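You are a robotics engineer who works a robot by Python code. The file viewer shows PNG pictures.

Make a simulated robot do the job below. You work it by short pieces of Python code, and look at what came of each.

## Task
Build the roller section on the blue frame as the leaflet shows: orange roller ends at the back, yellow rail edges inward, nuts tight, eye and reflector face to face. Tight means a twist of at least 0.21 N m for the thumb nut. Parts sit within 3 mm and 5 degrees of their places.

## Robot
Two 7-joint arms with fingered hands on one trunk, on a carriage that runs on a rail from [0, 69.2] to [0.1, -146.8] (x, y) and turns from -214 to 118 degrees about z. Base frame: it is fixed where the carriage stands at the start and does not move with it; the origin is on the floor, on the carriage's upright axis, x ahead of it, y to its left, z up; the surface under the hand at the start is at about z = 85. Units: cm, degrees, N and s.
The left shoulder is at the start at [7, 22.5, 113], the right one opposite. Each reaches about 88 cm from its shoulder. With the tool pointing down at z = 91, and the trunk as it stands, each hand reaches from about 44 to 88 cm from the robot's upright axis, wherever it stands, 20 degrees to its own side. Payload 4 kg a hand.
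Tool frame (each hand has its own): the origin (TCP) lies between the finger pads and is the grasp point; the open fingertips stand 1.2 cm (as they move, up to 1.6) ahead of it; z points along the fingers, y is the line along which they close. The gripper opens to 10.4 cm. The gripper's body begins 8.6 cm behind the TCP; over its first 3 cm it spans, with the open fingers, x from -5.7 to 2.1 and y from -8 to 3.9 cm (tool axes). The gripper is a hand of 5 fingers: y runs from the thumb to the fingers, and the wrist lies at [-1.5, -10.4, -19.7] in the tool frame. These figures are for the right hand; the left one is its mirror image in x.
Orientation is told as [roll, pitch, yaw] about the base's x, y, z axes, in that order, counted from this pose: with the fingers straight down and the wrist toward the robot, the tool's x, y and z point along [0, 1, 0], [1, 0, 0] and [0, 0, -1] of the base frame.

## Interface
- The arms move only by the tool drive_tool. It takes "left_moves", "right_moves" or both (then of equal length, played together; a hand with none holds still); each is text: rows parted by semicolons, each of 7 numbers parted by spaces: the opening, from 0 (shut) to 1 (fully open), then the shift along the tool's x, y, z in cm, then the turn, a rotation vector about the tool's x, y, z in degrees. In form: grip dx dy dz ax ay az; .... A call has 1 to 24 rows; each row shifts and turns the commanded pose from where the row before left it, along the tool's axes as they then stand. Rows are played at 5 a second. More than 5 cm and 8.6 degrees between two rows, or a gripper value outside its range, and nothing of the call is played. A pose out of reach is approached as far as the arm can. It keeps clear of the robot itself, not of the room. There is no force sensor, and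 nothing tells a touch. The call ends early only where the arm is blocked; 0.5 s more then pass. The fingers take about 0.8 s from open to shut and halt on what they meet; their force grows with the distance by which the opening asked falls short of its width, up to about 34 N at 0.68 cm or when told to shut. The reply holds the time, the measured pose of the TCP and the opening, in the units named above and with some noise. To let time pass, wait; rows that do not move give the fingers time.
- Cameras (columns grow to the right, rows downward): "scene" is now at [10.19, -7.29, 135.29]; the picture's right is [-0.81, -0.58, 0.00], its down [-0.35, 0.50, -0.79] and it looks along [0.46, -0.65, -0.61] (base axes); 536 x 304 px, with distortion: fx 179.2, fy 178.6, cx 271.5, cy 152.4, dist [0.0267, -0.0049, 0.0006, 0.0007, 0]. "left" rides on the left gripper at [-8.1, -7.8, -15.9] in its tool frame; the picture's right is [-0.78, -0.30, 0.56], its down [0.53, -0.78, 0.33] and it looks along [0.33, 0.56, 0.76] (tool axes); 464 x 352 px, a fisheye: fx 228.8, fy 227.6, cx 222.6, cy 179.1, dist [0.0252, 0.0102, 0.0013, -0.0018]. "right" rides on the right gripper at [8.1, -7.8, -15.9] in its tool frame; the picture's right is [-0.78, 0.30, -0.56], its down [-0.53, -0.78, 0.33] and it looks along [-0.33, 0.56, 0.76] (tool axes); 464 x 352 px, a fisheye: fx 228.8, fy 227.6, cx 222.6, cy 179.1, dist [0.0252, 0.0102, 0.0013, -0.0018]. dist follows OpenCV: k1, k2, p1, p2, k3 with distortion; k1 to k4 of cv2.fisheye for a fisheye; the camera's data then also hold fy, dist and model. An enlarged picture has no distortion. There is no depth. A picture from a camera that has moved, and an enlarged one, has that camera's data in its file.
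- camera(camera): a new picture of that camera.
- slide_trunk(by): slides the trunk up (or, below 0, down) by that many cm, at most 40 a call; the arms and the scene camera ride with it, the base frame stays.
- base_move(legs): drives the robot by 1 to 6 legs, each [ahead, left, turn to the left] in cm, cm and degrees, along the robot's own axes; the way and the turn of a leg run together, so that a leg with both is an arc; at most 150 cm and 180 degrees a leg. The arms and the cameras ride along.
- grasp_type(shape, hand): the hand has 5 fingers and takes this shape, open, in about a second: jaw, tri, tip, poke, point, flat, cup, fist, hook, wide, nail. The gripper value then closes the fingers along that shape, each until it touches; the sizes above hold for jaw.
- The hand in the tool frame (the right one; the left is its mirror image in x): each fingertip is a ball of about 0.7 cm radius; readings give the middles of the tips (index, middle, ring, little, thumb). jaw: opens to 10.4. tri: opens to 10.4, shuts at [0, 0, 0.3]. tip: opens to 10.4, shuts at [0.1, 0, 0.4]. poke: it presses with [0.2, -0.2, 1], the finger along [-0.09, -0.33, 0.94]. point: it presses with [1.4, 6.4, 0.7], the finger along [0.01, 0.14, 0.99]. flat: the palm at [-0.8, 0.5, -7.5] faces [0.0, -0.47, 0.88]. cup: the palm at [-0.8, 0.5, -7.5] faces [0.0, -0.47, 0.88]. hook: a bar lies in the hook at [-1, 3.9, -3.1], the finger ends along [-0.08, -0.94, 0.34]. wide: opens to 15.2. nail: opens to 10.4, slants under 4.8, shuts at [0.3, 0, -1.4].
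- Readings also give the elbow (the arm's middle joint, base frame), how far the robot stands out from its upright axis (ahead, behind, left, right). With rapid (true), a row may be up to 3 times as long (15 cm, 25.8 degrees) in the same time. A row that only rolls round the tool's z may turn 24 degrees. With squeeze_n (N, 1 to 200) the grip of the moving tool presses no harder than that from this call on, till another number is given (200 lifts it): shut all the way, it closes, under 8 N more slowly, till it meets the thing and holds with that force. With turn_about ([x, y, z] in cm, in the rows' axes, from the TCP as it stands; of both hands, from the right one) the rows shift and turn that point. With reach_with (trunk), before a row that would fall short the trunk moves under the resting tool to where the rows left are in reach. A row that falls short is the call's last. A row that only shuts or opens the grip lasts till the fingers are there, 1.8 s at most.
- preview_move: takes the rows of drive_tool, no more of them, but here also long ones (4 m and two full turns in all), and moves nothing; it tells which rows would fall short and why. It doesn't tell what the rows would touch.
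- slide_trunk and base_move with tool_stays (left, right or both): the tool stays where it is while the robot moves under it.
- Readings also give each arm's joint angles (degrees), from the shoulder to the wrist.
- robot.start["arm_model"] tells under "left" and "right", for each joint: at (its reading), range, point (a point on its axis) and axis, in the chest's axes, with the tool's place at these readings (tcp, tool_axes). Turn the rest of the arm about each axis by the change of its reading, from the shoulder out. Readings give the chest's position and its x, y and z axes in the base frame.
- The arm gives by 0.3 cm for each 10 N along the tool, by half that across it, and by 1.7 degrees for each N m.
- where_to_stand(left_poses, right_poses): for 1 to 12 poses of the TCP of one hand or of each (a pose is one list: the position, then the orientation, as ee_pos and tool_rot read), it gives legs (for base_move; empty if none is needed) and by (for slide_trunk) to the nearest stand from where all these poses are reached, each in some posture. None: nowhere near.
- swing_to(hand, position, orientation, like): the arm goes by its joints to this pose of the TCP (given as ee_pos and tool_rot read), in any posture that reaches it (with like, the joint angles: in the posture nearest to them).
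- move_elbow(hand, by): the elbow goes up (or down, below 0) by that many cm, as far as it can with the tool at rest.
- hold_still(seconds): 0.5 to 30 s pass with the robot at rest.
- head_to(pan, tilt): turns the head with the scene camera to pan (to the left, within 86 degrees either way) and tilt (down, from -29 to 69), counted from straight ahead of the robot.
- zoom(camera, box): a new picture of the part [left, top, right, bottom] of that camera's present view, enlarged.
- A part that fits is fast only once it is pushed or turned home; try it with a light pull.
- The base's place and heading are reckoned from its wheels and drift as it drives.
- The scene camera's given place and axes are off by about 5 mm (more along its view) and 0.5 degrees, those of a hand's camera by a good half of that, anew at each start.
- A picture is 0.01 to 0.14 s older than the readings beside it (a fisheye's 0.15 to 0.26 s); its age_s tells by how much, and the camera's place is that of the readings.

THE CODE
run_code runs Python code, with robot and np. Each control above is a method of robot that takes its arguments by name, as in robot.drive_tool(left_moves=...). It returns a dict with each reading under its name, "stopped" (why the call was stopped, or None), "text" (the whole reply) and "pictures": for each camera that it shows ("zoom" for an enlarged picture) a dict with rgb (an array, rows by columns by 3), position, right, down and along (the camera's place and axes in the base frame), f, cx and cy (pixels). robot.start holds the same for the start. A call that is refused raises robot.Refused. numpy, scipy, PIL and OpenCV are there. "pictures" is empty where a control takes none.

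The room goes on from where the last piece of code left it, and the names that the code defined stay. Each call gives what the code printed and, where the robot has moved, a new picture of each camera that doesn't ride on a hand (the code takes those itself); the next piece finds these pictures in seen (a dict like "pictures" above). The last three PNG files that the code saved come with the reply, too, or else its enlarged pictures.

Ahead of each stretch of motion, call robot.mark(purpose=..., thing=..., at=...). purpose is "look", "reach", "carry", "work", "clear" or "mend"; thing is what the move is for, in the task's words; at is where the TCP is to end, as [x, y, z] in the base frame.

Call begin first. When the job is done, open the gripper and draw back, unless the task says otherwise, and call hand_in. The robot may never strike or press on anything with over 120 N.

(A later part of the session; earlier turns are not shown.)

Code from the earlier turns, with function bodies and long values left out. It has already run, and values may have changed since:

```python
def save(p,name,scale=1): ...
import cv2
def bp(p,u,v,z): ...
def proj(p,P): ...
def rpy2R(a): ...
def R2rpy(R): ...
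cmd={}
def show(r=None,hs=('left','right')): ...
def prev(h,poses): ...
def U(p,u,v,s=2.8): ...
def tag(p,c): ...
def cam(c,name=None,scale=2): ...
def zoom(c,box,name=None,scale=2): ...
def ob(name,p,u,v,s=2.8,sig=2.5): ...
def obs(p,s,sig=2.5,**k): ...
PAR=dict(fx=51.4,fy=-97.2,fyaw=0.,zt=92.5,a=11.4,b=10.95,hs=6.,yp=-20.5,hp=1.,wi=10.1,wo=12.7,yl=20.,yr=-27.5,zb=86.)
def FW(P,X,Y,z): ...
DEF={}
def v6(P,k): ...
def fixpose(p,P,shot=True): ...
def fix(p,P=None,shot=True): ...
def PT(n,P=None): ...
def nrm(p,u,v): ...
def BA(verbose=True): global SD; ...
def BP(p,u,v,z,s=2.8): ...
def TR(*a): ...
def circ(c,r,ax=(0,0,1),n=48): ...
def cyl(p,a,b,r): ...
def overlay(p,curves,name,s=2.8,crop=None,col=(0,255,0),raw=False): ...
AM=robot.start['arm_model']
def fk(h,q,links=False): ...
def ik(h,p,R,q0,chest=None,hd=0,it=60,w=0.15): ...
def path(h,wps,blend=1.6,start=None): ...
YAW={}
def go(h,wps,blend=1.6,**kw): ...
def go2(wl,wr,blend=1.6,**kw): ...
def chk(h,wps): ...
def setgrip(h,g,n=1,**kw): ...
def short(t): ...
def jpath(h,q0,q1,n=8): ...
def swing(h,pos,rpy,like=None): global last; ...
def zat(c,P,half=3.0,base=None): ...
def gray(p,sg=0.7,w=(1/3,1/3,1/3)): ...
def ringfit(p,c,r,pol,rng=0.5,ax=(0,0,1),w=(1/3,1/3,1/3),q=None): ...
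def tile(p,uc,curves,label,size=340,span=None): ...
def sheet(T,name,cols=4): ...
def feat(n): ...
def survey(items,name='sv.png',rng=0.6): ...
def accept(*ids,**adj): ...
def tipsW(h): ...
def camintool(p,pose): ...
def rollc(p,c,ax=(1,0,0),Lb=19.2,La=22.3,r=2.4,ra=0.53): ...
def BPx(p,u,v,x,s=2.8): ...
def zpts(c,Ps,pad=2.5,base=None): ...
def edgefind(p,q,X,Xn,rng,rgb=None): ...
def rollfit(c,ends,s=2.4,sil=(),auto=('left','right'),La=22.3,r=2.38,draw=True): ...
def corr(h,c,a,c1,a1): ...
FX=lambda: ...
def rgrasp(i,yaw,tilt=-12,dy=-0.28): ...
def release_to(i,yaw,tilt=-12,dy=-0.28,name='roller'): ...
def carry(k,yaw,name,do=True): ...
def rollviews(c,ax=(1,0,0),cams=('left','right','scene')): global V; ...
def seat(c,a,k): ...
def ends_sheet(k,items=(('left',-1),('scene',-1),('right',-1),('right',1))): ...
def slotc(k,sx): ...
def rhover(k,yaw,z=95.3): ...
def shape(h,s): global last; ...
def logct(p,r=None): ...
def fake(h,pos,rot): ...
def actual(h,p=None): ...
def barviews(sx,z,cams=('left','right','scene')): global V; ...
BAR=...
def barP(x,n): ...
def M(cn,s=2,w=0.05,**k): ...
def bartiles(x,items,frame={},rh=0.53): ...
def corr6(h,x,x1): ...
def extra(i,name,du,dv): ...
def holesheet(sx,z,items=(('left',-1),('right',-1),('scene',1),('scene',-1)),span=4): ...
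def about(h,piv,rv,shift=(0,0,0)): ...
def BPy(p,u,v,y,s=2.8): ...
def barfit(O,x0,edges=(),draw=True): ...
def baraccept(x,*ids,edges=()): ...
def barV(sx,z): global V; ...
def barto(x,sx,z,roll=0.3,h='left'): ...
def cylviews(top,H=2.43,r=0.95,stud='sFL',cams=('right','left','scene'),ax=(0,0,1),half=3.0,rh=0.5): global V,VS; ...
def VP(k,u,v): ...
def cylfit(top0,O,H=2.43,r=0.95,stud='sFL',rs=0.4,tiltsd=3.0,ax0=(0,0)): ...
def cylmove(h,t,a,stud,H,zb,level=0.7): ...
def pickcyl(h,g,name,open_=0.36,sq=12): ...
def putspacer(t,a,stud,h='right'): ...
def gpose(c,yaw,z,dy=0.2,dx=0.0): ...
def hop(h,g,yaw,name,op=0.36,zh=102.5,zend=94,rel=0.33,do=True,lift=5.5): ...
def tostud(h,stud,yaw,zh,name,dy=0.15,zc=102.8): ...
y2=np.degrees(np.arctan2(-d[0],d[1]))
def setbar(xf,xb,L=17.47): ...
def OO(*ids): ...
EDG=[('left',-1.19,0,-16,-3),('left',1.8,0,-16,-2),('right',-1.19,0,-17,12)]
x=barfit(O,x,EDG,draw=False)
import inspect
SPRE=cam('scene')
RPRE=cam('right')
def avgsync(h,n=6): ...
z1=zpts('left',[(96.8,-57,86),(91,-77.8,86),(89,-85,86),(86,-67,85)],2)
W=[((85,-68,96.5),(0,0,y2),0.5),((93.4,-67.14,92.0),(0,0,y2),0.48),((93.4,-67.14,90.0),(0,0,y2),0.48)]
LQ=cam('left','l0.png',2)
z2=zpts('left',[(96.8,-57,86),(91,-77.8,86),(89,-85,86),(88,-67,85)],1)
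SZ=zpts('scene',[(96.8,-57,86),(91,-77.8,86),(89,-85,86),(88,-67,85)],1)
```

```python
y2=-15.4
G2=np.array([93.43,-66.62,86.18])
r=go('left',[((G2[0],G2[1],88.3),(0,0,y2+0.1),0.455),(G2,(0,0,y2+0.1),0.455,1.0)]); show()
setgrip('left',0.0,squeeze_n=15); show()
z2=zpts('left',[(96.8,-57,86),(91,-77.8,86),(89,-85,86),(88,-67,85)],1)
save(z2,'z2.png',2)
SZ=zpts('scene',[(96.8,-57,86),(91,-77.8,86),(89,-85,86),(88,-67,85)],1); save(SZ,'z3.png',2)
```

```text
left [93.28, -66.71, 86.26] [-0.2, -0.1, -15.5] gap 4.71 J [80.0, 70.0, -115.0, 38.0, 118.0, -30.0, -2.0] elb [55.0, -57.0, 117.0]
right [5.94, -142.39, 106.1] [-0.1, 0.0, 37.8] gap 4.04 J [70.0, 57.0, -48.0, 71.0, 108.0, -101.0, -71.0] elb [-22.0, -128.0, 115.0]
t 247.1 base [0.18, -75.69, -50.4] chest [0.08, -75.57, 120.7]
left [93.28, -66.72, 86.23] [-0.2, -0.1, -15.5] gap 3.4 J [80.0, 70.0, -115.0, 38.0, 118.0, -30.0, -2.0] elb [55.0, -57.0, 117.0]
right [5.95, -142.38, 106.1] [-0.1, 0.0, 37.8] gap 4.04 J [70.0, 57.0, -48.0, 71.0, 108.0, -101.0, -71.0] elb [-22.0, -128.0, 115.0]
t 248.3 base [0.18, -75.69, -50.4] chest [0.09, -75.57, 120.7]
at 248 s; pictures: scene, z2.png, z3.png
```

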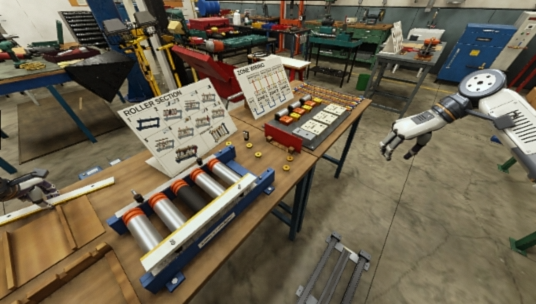

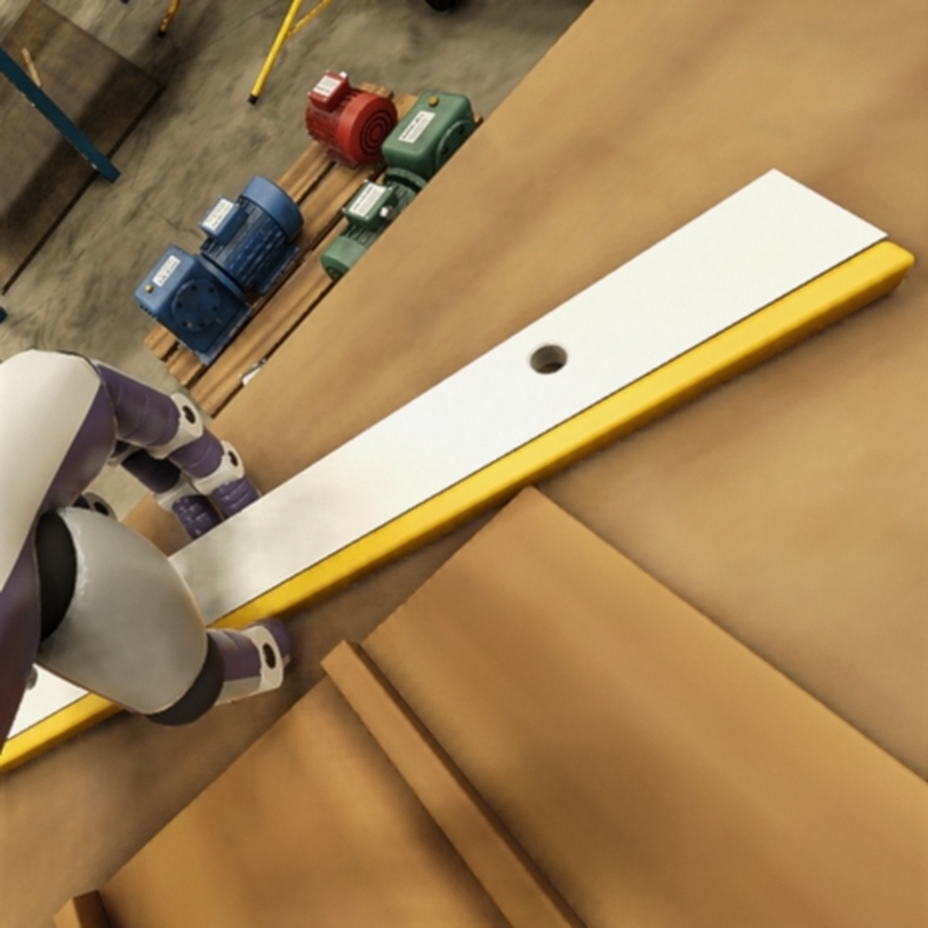

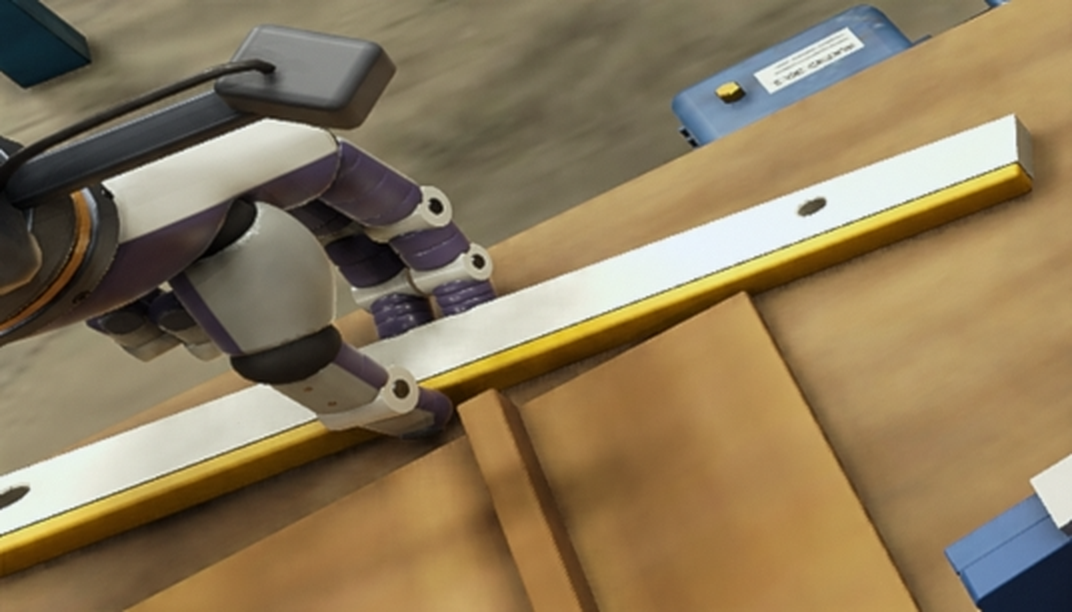

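```python
a=actual('left'); print(a[0]); print(tipsW('left'))
for z in (85.8,86.06,86.3):
    h=BP(z2,548,358,z,2); cb=BP(z2,773,169,z,2); cf=BP(z2,888,236,z,2); hl=BP(z2,27,677,z,2)
    print(z,h.round(2),np.linalg.norm(cb-cf).round(3),np.linalg.norm(h-cb).round(3),np.linalg.norm(h-hl).round(2))
zt_=zat('left',a[0]+np.array([0,0,-0.3]),4); save(zt_,'z1.png',2)
zs_=zat('scene',a[0]+np.array([0,0,-0.3]),4); save(zs_,'z3.png',2)
```

```text
[ 93.38 -66.67  86.17]
[[ 95.28 -68.23  85.83]
 [ 95.76 -66.43  85.83]
 [ 93.23 -64.06  92.02]
 [ 93.45 -63.04  92.62]
 [ 90.89 -66.03  85.94]]
85.8 [ 90.99 -77.75  85.8 ] 3.071 6.769 22.0
86.06 [ 90.87 -77.66  86.06] 3.022 6.66 21.65
86.3 [ 90.76 -77.57  86.3 ] 2.976 6.56 21.32
at 248 s; pictures: z1.png, z3.png
```

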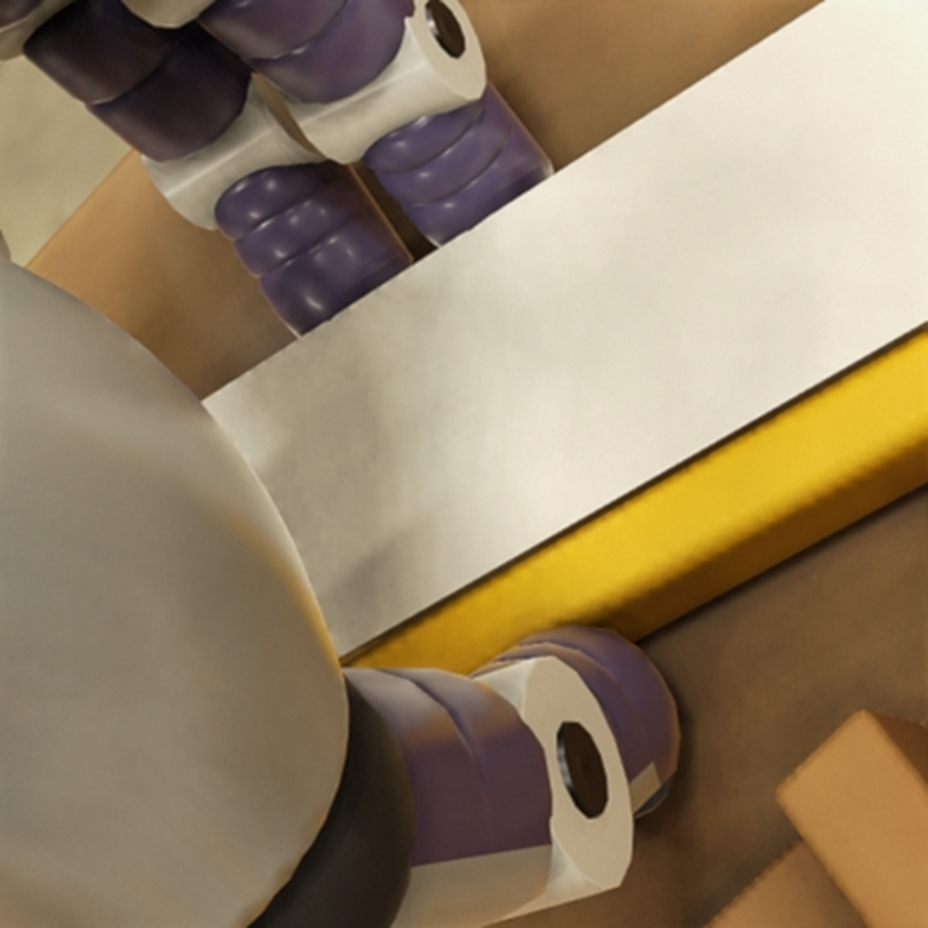

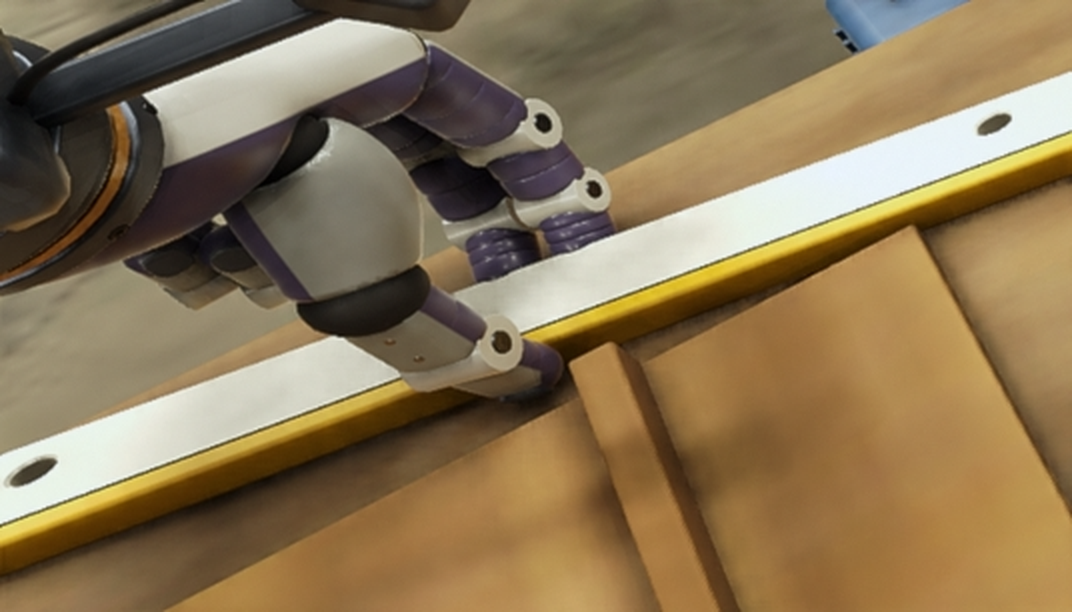

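```python
robot.mark(purpose='carry',thing='back guide rail',at=[61.8,-97.0,100.5])
r=go('left',[((G2[0],G2[1],87.2),None,None,0.5),((G2[0],G2[1],89.5),None,None,1.2)]); show()
z2=zpts('left',[(96.8,-57,89),(91,-77.8,89),(89,-85,89),(88,-67,88)],1)
save(z2,'z2.png',2)
SZ=zpts('scene',[(96.8,-57,89),(91,-77.8,89),(89,-85,89),(88,-67,85)],1); save(SZ,'z3.png',2)
```

```text
left [93.32, -66.72, 89.45] [-0.1, -0.1, -15.4] gap 3.27 J [87.0, 73.0, -116.0, 42.0, 110.0, -33.0, 2.0] elb [54.0, -55.0, 119.0]
right [5.96, -142.38, 106.1] [-0.1, 0.0, 37.8] gap 4.04 J [70.0, 57.0, -48.0, 71.0, 108.0, -101.0, -71.0] elb [-22.0, -128.0, 115.0]
t 250.0 base [0.18, -75.69, -50.4] chest [-0.02, -75.7, 120.76]
at 250 s; pictures: scene, z2.png, z3.png
```

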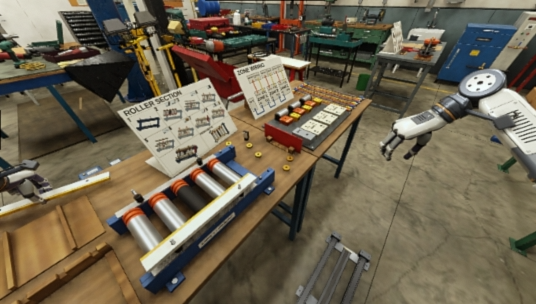

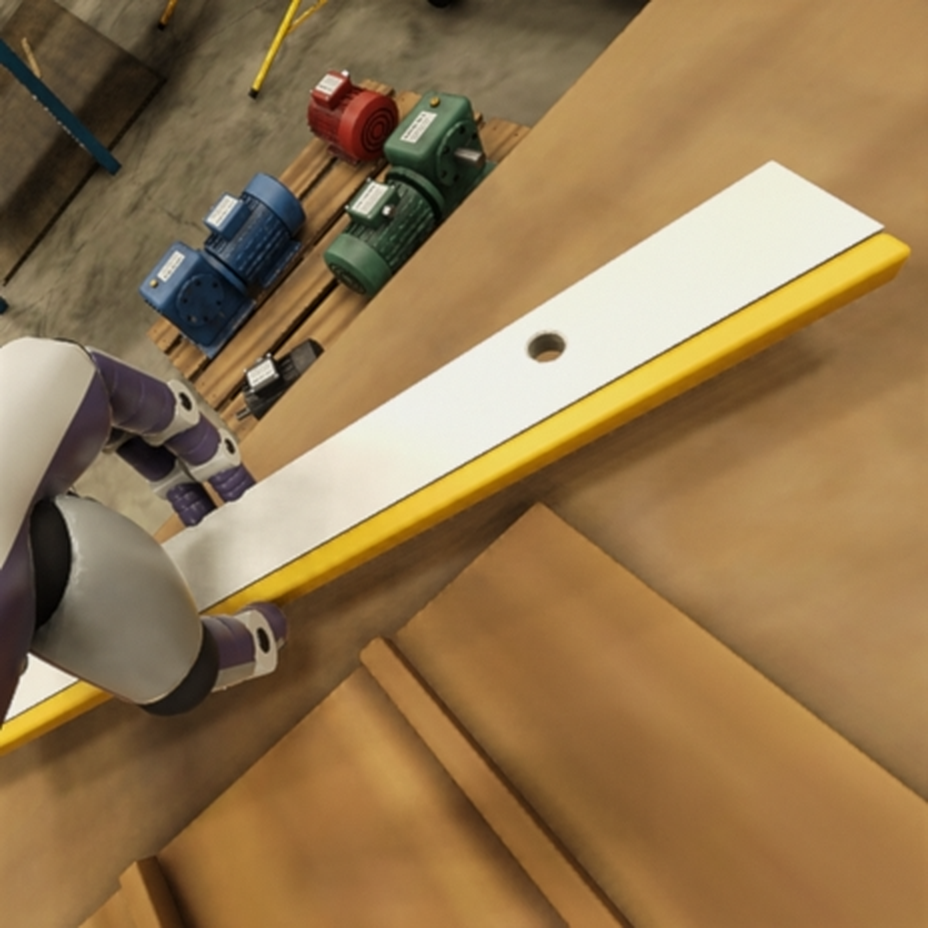

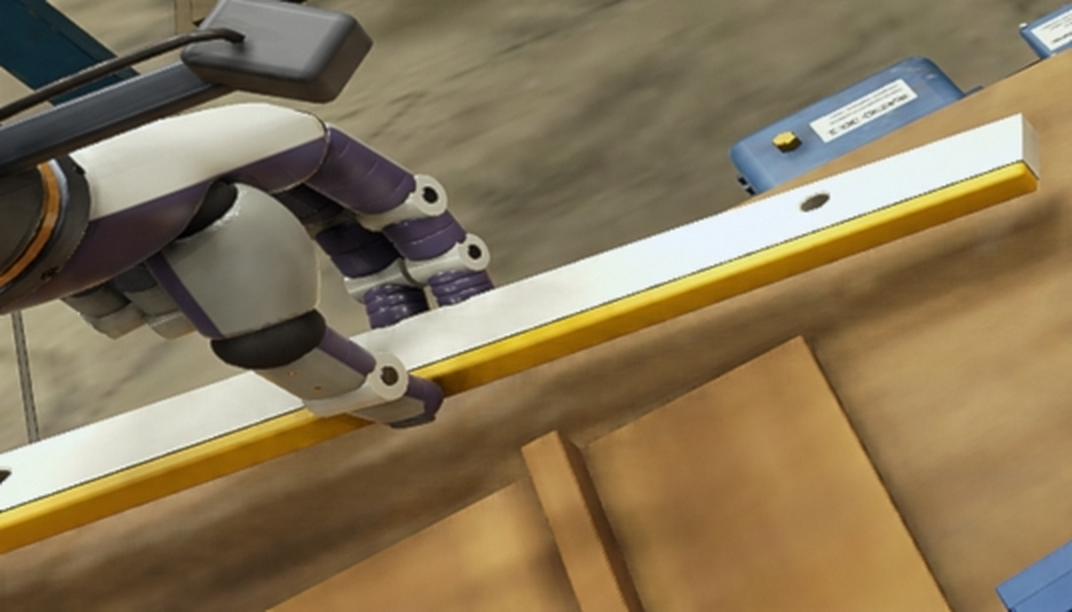

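```python
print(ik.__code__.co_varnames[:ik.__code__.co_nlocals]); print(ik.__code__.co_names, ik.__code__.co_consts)
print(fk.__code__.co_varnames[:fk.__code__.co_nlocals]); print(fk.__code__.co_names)
q0=np.array([70,57,-47,72,108,-101,-71.])
o=ik('right',np.array([55,-134,106.]),rpy2R([0,0,88]),q0,chest=np.array([0,-95.75,121.17]),hd=0); print(o)
print(AM['right']['range'])
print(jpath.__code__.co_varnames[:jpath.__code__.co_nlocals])
```

```text
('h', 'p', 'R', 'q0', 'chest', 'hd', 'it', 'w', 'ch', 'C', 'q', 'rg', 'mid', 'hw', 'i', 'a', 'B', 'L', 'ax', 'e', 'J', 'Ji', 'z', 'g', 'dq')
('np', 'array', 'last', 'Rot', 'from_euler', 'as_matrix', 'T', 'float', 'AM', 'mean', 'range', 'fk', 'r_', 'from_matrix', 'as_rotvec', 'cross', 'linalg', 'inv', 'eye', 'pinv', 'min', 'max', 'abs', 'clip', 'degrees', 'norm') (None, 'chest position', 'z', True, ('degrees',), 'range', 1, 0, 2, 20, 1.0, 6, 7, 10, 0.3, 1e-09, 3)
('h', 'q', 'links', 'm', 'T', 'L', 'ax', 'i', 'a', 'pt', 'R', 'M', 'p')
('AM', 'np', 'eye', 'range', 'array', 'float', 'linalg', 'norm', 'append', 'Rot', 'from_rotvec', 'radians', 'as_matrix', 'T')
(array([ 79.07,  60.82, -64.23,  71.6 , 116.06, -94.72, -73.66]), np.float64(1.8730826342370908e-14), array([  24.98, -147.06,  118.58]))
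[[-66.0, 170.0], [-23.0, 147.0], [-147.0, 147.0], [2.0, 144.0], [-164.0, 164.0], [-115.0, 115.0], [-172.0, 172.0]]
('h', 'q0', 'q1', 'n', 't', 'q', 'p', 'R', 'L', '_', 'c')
at 250 s; pictures: none, as the robot has not moved
```

```python
STUD=dict(sFL=(39.66,-86.49),sFR=(39.70,-108.07),sBL=(62.46,-86.48),sBR=(62.49,-108.08))
def yawrange(h,P,chest,hd=0,y0=30,q0=None,step=8,marg=4):
    rg=np.array(AM[h]['range'])
    q0=np.array([70,30,-60,80,60,-80,-40.]) if q0 is None else q0
    q,e,el=ik(h,np.array(P,float),rpy2R([0,0,y0]),q0,chest=chest,hd=hd,it=120)
    if e>0.05: return None
    out=[]
    for sg in (-1,1):
        qq=q.copy(); y=y0
        while abs(y-y0)<330:
            q2,e,el=ik(h,np.array(P,float),rpy2R([0,0,y+sg*step]),qq,chest=chest,hd=hd,it=12)
            if e>0.05 or (q2<rg[:,0]+marg).any() or (q2>rg[:,1]-marg).any() or np.abs(q2-qq).max()>28: break
            qq=q2;y+=sg*step
        out.append(y)
    return out
import time
t_=time.time()
for yb in (-80,-96,-108):
  for zc in (111,121,131):
    print(yb,zc,{k:yawrange('right',(v[0],v[1],97.4),np.array([0,yb,zc])) for k,v in STUD.items()})
print(time.time()-t_)
```

```text
-80 111 {'sFL': [-74, 182], 'sFR': [22, 126], 'sBL': [-42, 134], 'sBR': [-50, 110]}
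-80 121 {'sFL': [30, 262], 'sFR': [30, 142], 'sBL': [-42, 142], 'sBR': [-58, 118]}
-80 131 {'sFL': [-2, 262], 'sFR': [-42, 174], 'sBL': [-50, 134], 'sBR': [-66, 126]}
-96 111 {'sFL': [-74, 190], 'sFR': [30, 30], 'sBL': [-50, 110], 'sBR': [-42, 126]}
-96 121 {'sFL': [-26, 222], 'sFR': [30, 30], 'sBL': [-50, 118], 'sBR': [-42, 142]}
-96 131 {'sFL': [-2, 254], 'sFR': [-10, 254], 'sBL': [-42, 110], 'sBR': [-50, 134]}
-108 111 {'sFL': [-2, 158], 'sFR': [-74, 190], 'sBL': [6, 78], 'sBR': [-42, 134]}
-108 121 {'sFL': [-2, 158], 'sFR': [-10, 262], 'sBL': [6, 78], 'sBR': [-42, 134]}
-108 131 {'sFL': [-10, 158], 'sFR': [-2, 262], 'sBL': [14, 70], 'sBR': [-58, 126]}
12.980588674545288
at 250 s; pictures: none, as the robot has not moved
```

```python
W=[((90,-67,96),(0,0,-14),None,3.0),((79,-71,102),(0,0,-9),None,3.5),((67,-80,103),(0,0,-2),None,3.5)]
print(chk('left',W))
r=go('left',W); show()
r=robot.base_move(legs=[[0,0,50.4],[0,-20.5,0]],tool_stays='left'); last=r
print(r['stopped']); show()
p=cam('scene','s0.png',2); p=cam('right','r0.png',2); p=cam('left','l0.png',2)
```

```text
every row is in reach
left fingertips at the last pose, as now bent (base frame): [[69.1, -81.0, 102.7], [69.2, -79.2, 102.7], [66.5, -77.5, 109.6], [66.5, -76.3, 110.1], [64.4, -79.9, 102.8]]
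left [66.93, -80.02, 103.07] [0.2, 0.0, -2.3] gap 3.26 J [106.0, 89.0, -102.0, 120.0, 56.0, -86.0, 79.0] elb [50.0, -47.0, 121.0]
right [5.96, -142.37, 106.11] [-0.1, 0.0, 37.8] gap 4.04 J [70.0, 57.0, -48.0, 71.0, 108.0, -101.0, -71.0] elb [-22.0, -128.0, 115.0]
t 253.1 base [0.18, -75.69, -50.4] chest [-0.03, -75.69, 120.78]
None
left [67.0, -79.86, 102.85] [0.0, 0.1, -2.0] gap 3.26 J [98.0, 38.0, -98.0, 90.0, 66.0, -64.0, 58.0] elb [35.0, -54.0, 124.0]
right [54.94, -134.48, 106.14] [-0.2, -0.1, 87.6] gap 4.04 J [70.0, 57.0, -48.0, 72.0, 108.0, -101.0, -71.0] elb [26.0, -146.0, 116.0]
t 265.1 base [-0.12, -96.32, -0.7] chest [0.11, -95.95, 120.79]
at 265 s; pictures: scene, s0.png, r0.png, l0.png
```

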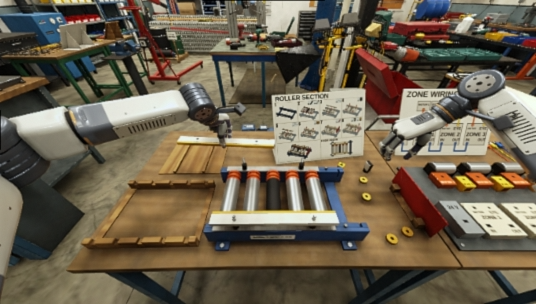

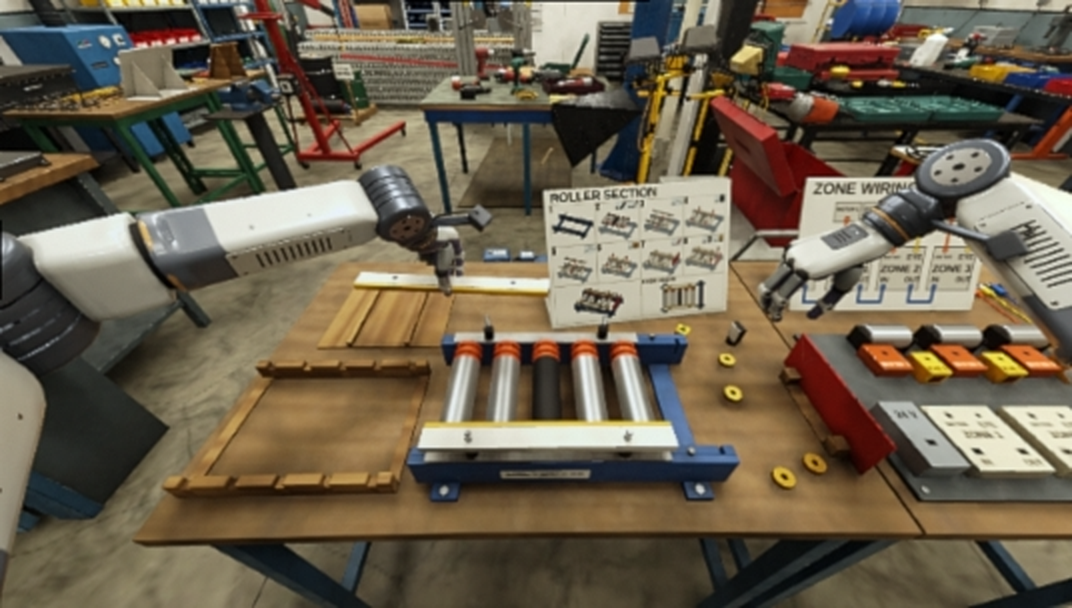

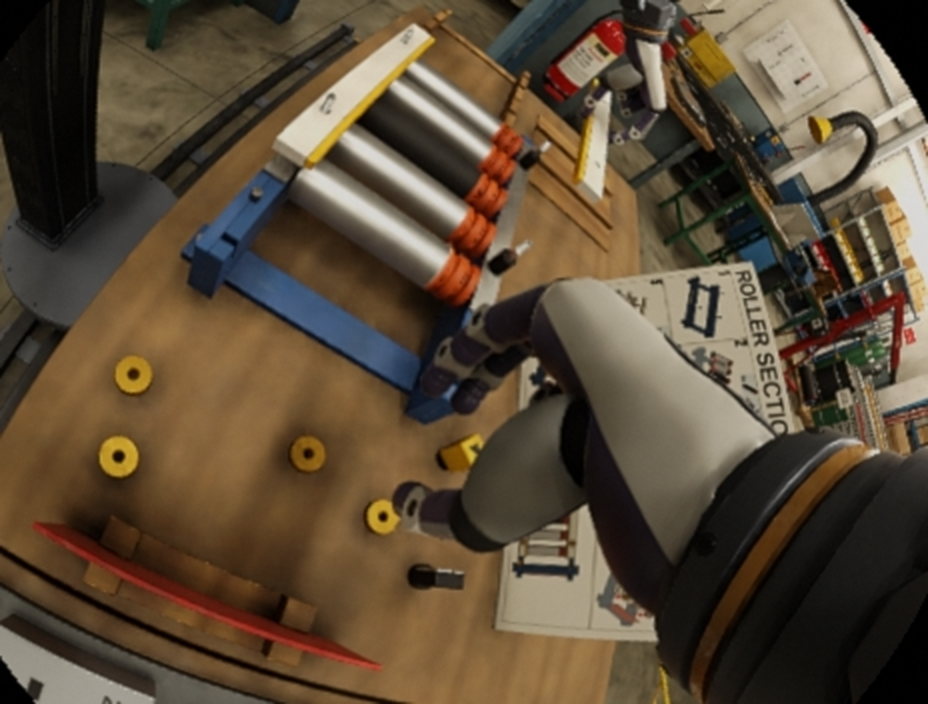

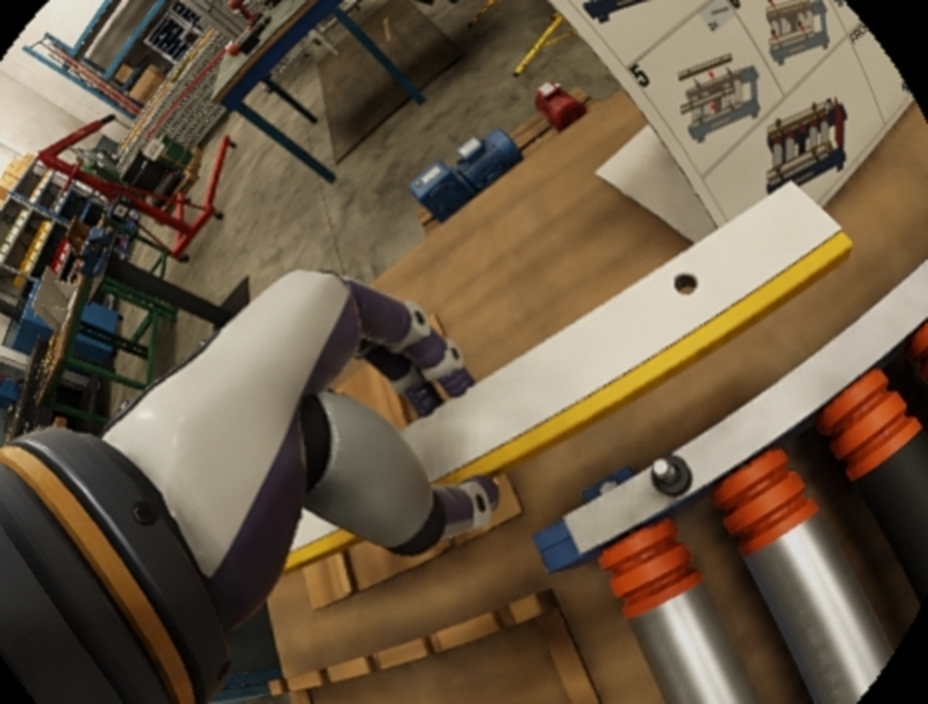

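```python
SPOST=cam('scene'); RPOST=cam('right')
def g8(p): return cv2.cvtColor(p['rgb'].astype(np.uint8),cv2.COLOR_RGB2GRAY)
def drift(p0,p1,P):
    uv=np.array([proj(fix(p0),x) for x in P],np.float32).reshape(-1,1,2)
    a=cv2.resize(g8(p0),None,fx=3,fy=3,interpolation=cv2.INTER_CUBIC); b=cv2.resize(g8(p1),None,fx=3,fy=3,interpolation=cv2.INTER_CUBIC)
    uv1,st,er=cv2.calcOpticalFlowPyrLK(a,b,(uv+.5)*3-.5,None,winSize=(31,31),maxLevel=3)
    uv1=(uv1+.5)/3-.5
    out=[]
    for x,u0,u1 in zip(P,uv[:,0],uv1[:,0]):
        A=bp(fix(p0),u0[0],u0[1],x[2]); B=bp(fix(p1),u1[0],u1[1],x[2])
        out.append((np.round(x,1),np.round(B-A,2)[:2]))
    return out
P=[np.array(x) for x in [(62.62,-134.22,86.29),(54.47,-132.06,86.29),(41.35,-139.41,86.29),(39.15,-133.48,86.29),(39.71,-117.66,93.36),(39.7,-108.07,97.5),(39.66,-86.49,97.5),(62.46,-86.48,96),(62.49,-108.08,96)]]
for nm,(a,b) in dict(right=(RPRE,RPOST),scene=(SPRE,SPOST)).items():
    print(nm)
    for o in drift(a,b,P): print('  ',o)
print(SPRE.get('stand'),SPOST.get('stand'), {k:v for k,v in SPOST.items() if k not in('rgb',)})
```

```text
right
   (array([  62.6, -134.2,   86.3]), array([0.16, 0.09]))
   (array([  54.5, -132.1,   86.3]), array([0.12, 0.11]))
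   (array([  41.4, -139.4,   86.3]), array([0.09, 0.08]))
   (array([  39.2, -133.5,   86.3]), array([0.08, 0.12]))
   (array([  39.7, -117.7,   93.4]), array([0.12, 0.16]))
   (array([  39.7, -108.1,   97.5]), array([0.11, 0.16]))
   (array([ 39.7, -86.5,  97.5]), array([0.08, 0.21]))
   (array([ 62.5, -86.5,  96. ]), array([0.27, 0.14]))
   (array([  62.5, -108.1,   96. ]), array([0.02, 0.  ]))
scene
   (array([  62.6, -134.2,   86.3]), array([0.03, 0.01]))
   (array([  54.5, -132.1,   86.3]), array([-0.  , -0.01]))
   (array([  41.4, -139.4,   86.3]), array([ 0.03, -0.02]))
   (array([  39.2, -133.5,   86.3]), array([ 0.  , -0.02]))
   (array([  39.7, -117.7,   93.4]), array([-0.05,  0.  ]))
   (array([  39.7, -108.1,   97.5]), array([0.01, 0.  ]))
   (array([ 39.7, -86.5,  97.5]), array([0.02, 0.09]))
   (array([ 62.5, -86.5,  96. ]), array([ 0.09, -0.05]))
   (array([  62.5, -108.1,   96. ]), array([-0.04,  0.01]))
0 0 {'position': array([ 13.85, -96.07, 142.73]), 'right': array([-0.01, -1.  ,  0.  ]), 'down': array([-0.64,  0.  , -0.77]), 'along': array([ 0.77, -0.01, -0.64]), 'f': 179.2, 'cx': 271.5, 'cy': 152.4, 'fy': 178.6, 'dist': array([ 0.03, -0.  ,  0.  ,  0.  ,  0.  ]), 'model': 'radial', 'age_s': 0.016, 'cam': 'scene', 'stand': 0, 'shot': ('scene', (np.float64(13.85), np.float64(-96.07), np.float64(142.73)), (np.float64(0.7661), np.float64(-0.0063), np.float64(-0.6427)))}
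at 265 s; pictures: none, as the robot has not moved
```

```python
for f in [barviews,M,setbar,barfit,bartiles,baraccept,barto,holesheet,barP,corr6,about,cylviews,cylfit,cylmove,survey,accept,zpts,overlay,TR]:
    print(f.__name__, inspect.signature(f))
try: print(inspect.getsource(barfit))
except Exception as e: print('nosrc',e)
print(OO[:6] if isinstance(OO,list) else OO, BAR, EDG, x)
cmd['left']=(np.array([67.0,-79.86,102.87]),rpy2R([0,0.05,-2.0])); YAW['left']=-2.0
cmd['right']=(np.array([54.95,-134.45,106.05]),rpy2R([-0.1,-0.1,87.6])); YAW['right']=87.6
print(actual('left')[0],actual('right')[0])
W=[((63.5,-90,102.5),(0,0,-0.5),None,3.0),((62.0,-96.8,101.5),(0,0,0),None,2.5),((62.0,-96.8,100.5),(0,0,0),None,1.0)]
print(chk('left',W))
```

```text
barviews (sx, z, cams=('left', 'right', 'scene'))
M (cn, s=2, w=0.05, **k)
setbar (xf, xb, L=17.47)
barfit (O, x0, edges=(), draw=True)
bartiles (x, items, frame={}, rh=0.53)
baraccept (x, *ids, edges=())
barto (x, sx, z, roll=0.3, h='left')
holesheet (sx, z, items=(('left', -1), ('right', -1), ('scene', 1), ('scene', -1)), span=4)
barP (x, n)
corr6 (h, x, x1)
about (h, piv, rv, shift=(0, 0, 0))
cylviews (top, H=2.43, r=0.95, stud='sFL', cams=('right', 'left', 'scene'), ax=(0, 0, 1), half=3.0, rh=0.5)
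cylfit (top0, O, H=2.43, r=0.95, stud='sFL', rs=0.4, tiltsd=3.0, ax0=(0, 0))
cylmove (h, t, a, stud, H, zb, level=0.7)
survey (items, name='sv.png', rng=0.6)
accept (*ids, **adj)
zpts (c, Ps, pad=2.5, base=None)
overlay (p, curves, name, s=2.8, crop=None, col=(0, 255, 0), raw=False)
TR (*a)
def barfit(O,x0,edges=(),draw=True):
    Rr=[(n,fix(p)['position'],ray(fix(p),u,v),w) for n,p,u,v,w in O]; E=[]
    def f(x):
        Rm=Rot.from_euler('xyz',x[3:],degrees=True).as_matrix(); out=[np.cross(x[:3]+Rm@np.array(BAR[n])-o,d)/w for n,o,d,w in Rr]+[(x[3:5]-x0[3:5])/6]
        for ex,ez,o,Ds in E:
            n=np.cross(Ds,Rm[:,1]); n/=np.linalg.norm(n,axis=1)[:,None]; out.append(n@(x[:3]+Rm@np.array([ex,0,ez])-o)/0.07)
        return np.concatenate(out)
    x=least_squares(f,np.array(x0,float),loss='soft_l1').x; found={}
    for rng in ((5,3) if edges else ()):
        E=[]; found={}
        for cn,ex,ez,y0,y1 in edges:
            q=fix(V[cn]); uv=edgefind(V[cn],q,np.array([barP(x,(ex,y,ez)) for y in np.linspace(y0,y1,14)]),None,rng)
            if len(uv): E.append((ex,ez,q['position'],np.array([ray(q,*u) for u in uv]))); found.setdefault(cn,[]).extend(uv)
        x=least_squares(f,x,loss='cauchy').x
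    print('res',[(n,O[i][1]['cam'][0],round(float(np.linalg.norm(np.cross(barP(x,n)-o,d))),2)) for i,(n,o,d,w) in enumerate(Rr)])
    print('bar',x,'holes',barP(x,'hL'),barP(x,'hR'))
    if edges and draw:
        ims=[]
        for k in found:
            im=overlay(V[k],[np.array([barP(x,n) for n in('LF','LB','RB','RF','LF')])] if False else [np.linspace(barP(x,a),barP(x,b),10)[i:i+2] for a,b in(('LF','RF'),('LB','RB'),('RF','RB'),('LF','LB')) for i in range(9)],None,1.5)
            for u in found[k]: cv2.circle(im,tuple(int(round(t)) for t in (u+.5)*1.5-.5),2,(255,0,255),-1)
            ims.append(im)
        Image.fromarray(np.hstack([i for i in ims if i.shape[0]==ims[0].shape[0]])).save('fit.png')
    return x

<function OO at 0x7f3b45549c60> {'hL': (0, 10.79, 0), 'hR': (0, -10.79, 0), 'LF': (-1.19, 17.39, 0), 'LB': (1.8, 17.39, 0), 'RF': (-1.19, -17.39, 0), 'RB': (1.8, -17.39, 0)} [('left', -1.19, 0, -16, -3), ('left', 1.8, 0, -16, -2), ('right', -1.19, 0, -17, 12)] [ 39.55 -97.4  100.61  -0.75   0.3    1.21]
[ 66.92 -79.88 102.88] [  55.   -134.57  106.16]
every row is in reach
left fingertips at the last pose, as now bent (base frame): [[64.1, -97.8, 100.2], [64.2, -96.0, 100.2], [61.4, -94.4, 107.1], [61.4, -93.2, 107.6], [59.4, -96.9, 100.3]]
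at 265 s; pictures: scene
```

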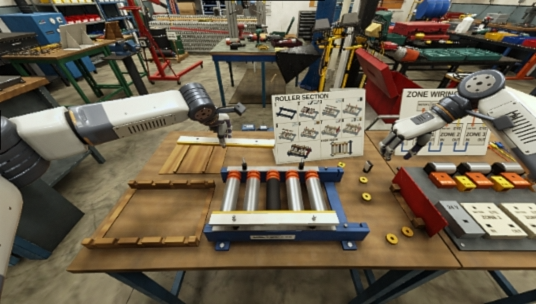

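```python
robot.mark(purpose='carry',thing='back guide rail',at=[62.0,-96.8,96.4])
r=go('left',W); show()
```

```text
left [61.88, -97.0, 100.54] [0.0, -0.1, -0.2] gap 3.26 J [96.0, 18.0, -98.0, 91.0, 59.0, -74.0, 80.0] elb [40.0, -66.0, 124.0]
right [54.9, -134.46, 106.01] [-0.2, -0.1, 87.6] gap 4.04 J [70.0, 57.0, -48.0, 71.0, 108.0, -101.0, -71.0] elb [26.0, -146.0, 115.0]
t 267.3 base [-0.12, -96.33, -0.7] chest [0.09, -95.97, 120.6]
at 267 s; pictures: scene
```

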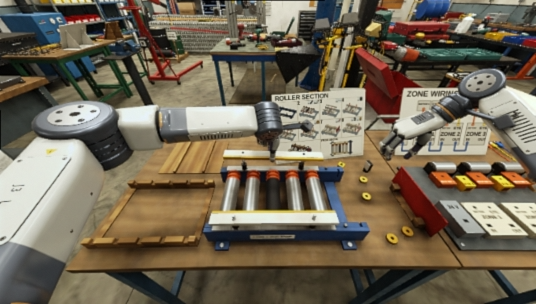

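```python
setbar(-1.8,1.19,17.39)
barviews(1,100.5)
print(list(DEF.keys()) if isinstance(DEF,dict) else DEF)
```

```text
['pF', 'sFL', 'cFLi', 'cFLib', 'cFLo', 'cFLob', 'sFR', 'cFRi', 'cFRib', 'cFRo', 'cFRob', 'pB', 'sBL', 'cBLi', 'cBLib', 'cBLo', 'cBLob', 'sBR', 'cBRi', 'cBRib', 'cBRo', 'cBRob', 'bFL', 'bFR', 'bBL', 'bBR']
at 267 s; pictures: a.png, b.png, c.png
```

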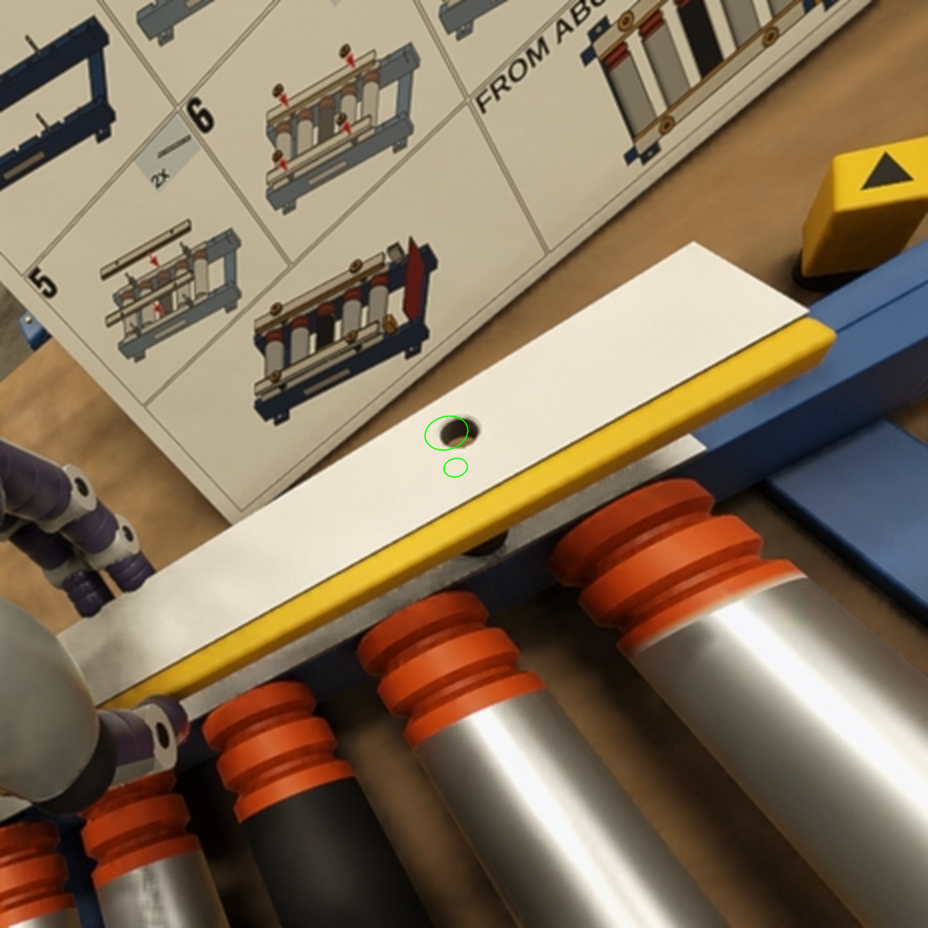

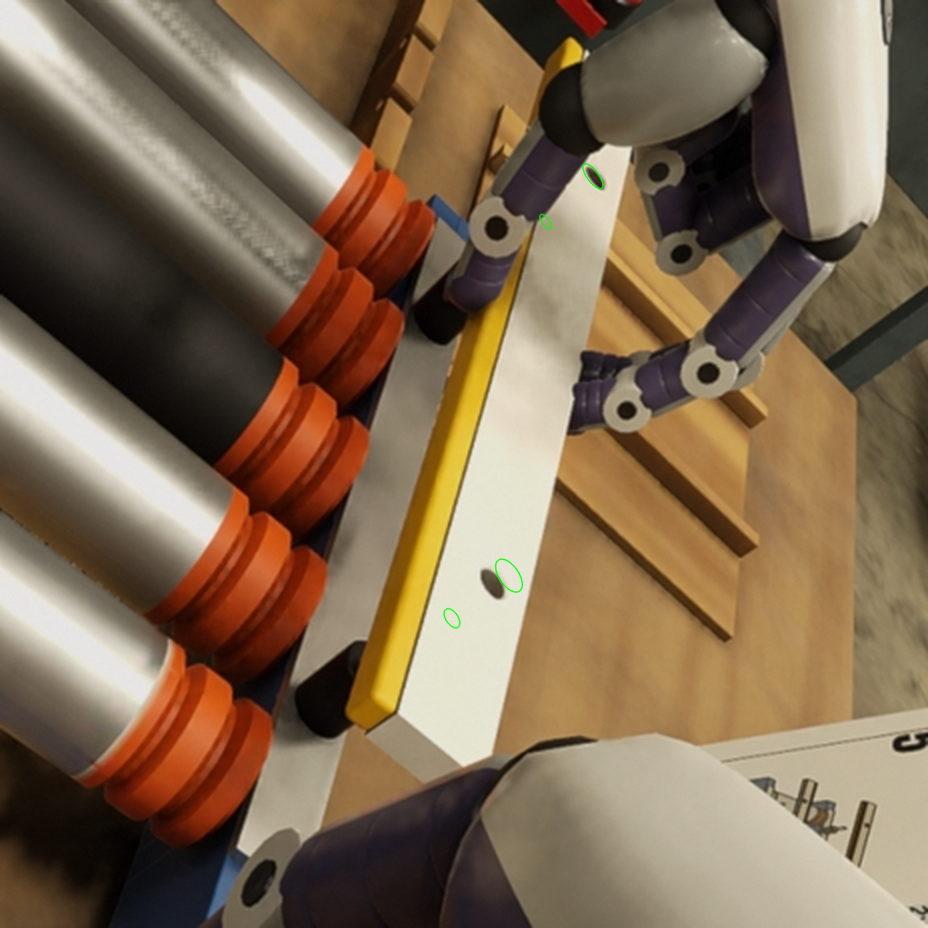

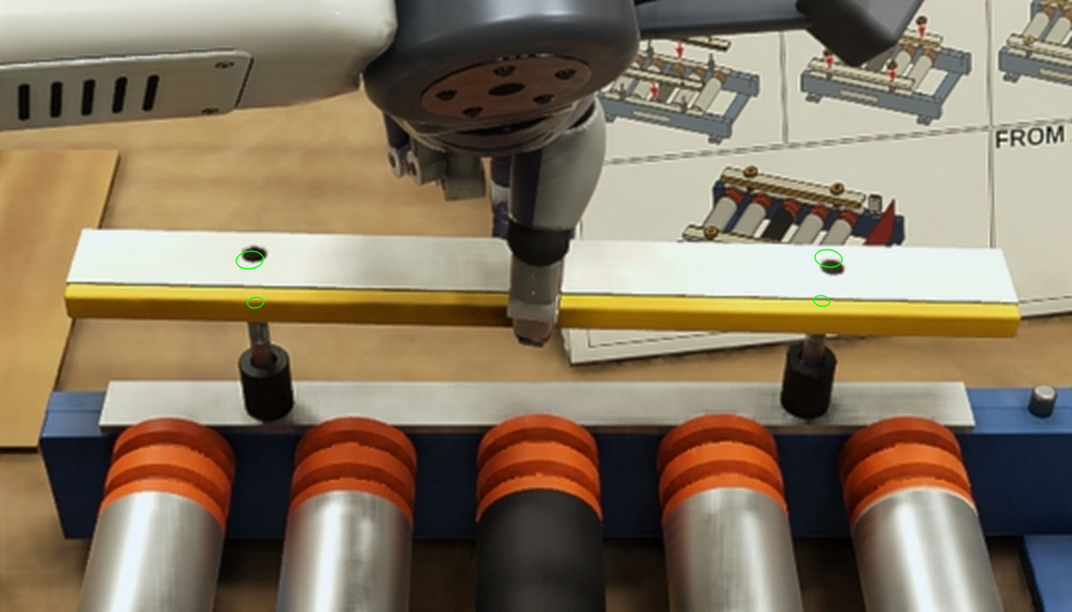

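```python
O=M('left',hR=(460,432),RB=(694,242),RF=(808,312))+M('right',hR=(492,583),hL=(594,177),RF=(397,714))+M('scene',hL=(254,254),hR=(832,266),LB=(83,229),LF=(66,282),RB=(1003,249),RF=(1018,302))
x=barfit(O,np.array([62.47,-97.3,100.5,0,0,0.]))
bartiles(x,dict(left=['hR'],right=['hR','hL'],scene=['hL','hR']),frame=dict(left=['sFR','pF'],right=['sFL','sFR','pF'],scene=['sFL','sFR','pF','pB']))
```

```text
res [('hR', 'l', 0.11), ('RB', 'l', 0.07), ('RF', 'l', 0.07), ('hR', 'r', 0.11), ('hL', 'r', 0.13), ('RF', 'r', 0.05), ('hL', 's', 0.04), ('hR', 's', 0.06), ('LB', 's', 0.02), ('LF', 's', 0.05), ('RB', 's', 0.03), ('RF', 's', 0.05)]
bar [ 62.41 -97.47 100.48   1.34  -0.31  -0.41] holes [ 62.49 -86.68 100.73] [  62.34 -108.26  100.23]
at 267 s; pictures: sv.png
```

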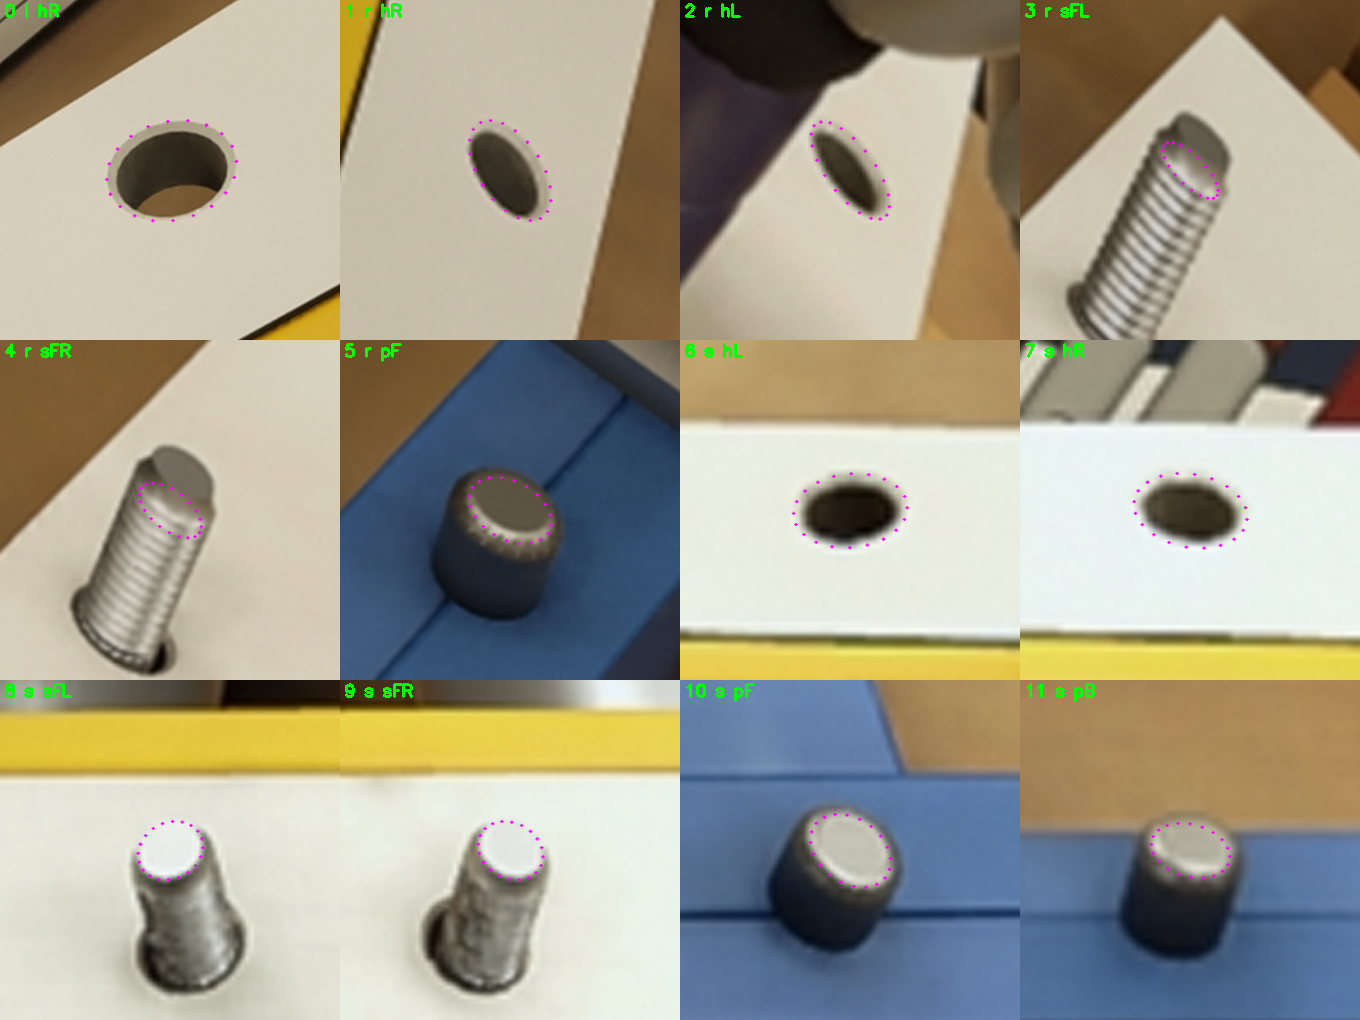

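```python
x=baraccept(x,0,1,2,6,7,(3,10,-32),(4,12,-39),(5,-1,-6),8,9,(10,0,-2),(11,0,-4),edges=[('left',-1.8,0,-16,-3),('left',1.19,0,-16,-2),('right',1.19,0,-16,-3),('scene',-1.8,0,-17,17)])
print({k:round(PAR[k],2) for k in('fx','fy','fyaw','zt','a','b','hs')},PT('sBL'),PT('sBR'))
print(barto(x,1,100.0,roll=0.0), cmd['left'][0])
```

```text
res [('hR', 'l', 0.11), ('hR', 'r', 0.02), ('hL', 'r', 0.01), ('hL', 's', 0.1), ('hR', 's', 0.11)]
bar [ 62.6  -97.45 100.45   1.26  -1.43  -0.72] holes [ 62.73 -86.67 100.68] [  62.47 -108.24  100.21]
{'fx': 51.07, 'fy': -97.27, 'fyaw': 0.08, 'zt': 92.28, 'a': 11.39, 'b': 10.79, 'hs': 6.07} [ 62.45 -86.46  98.34] [  62.48 -108.04   98.34]
(array([ 61.85, -96.61, 100.04]), array([-1.26,  0.02,  0.76])) [ 62.  -96.8 100.5]
at 267 s; pictures: fit.png
```

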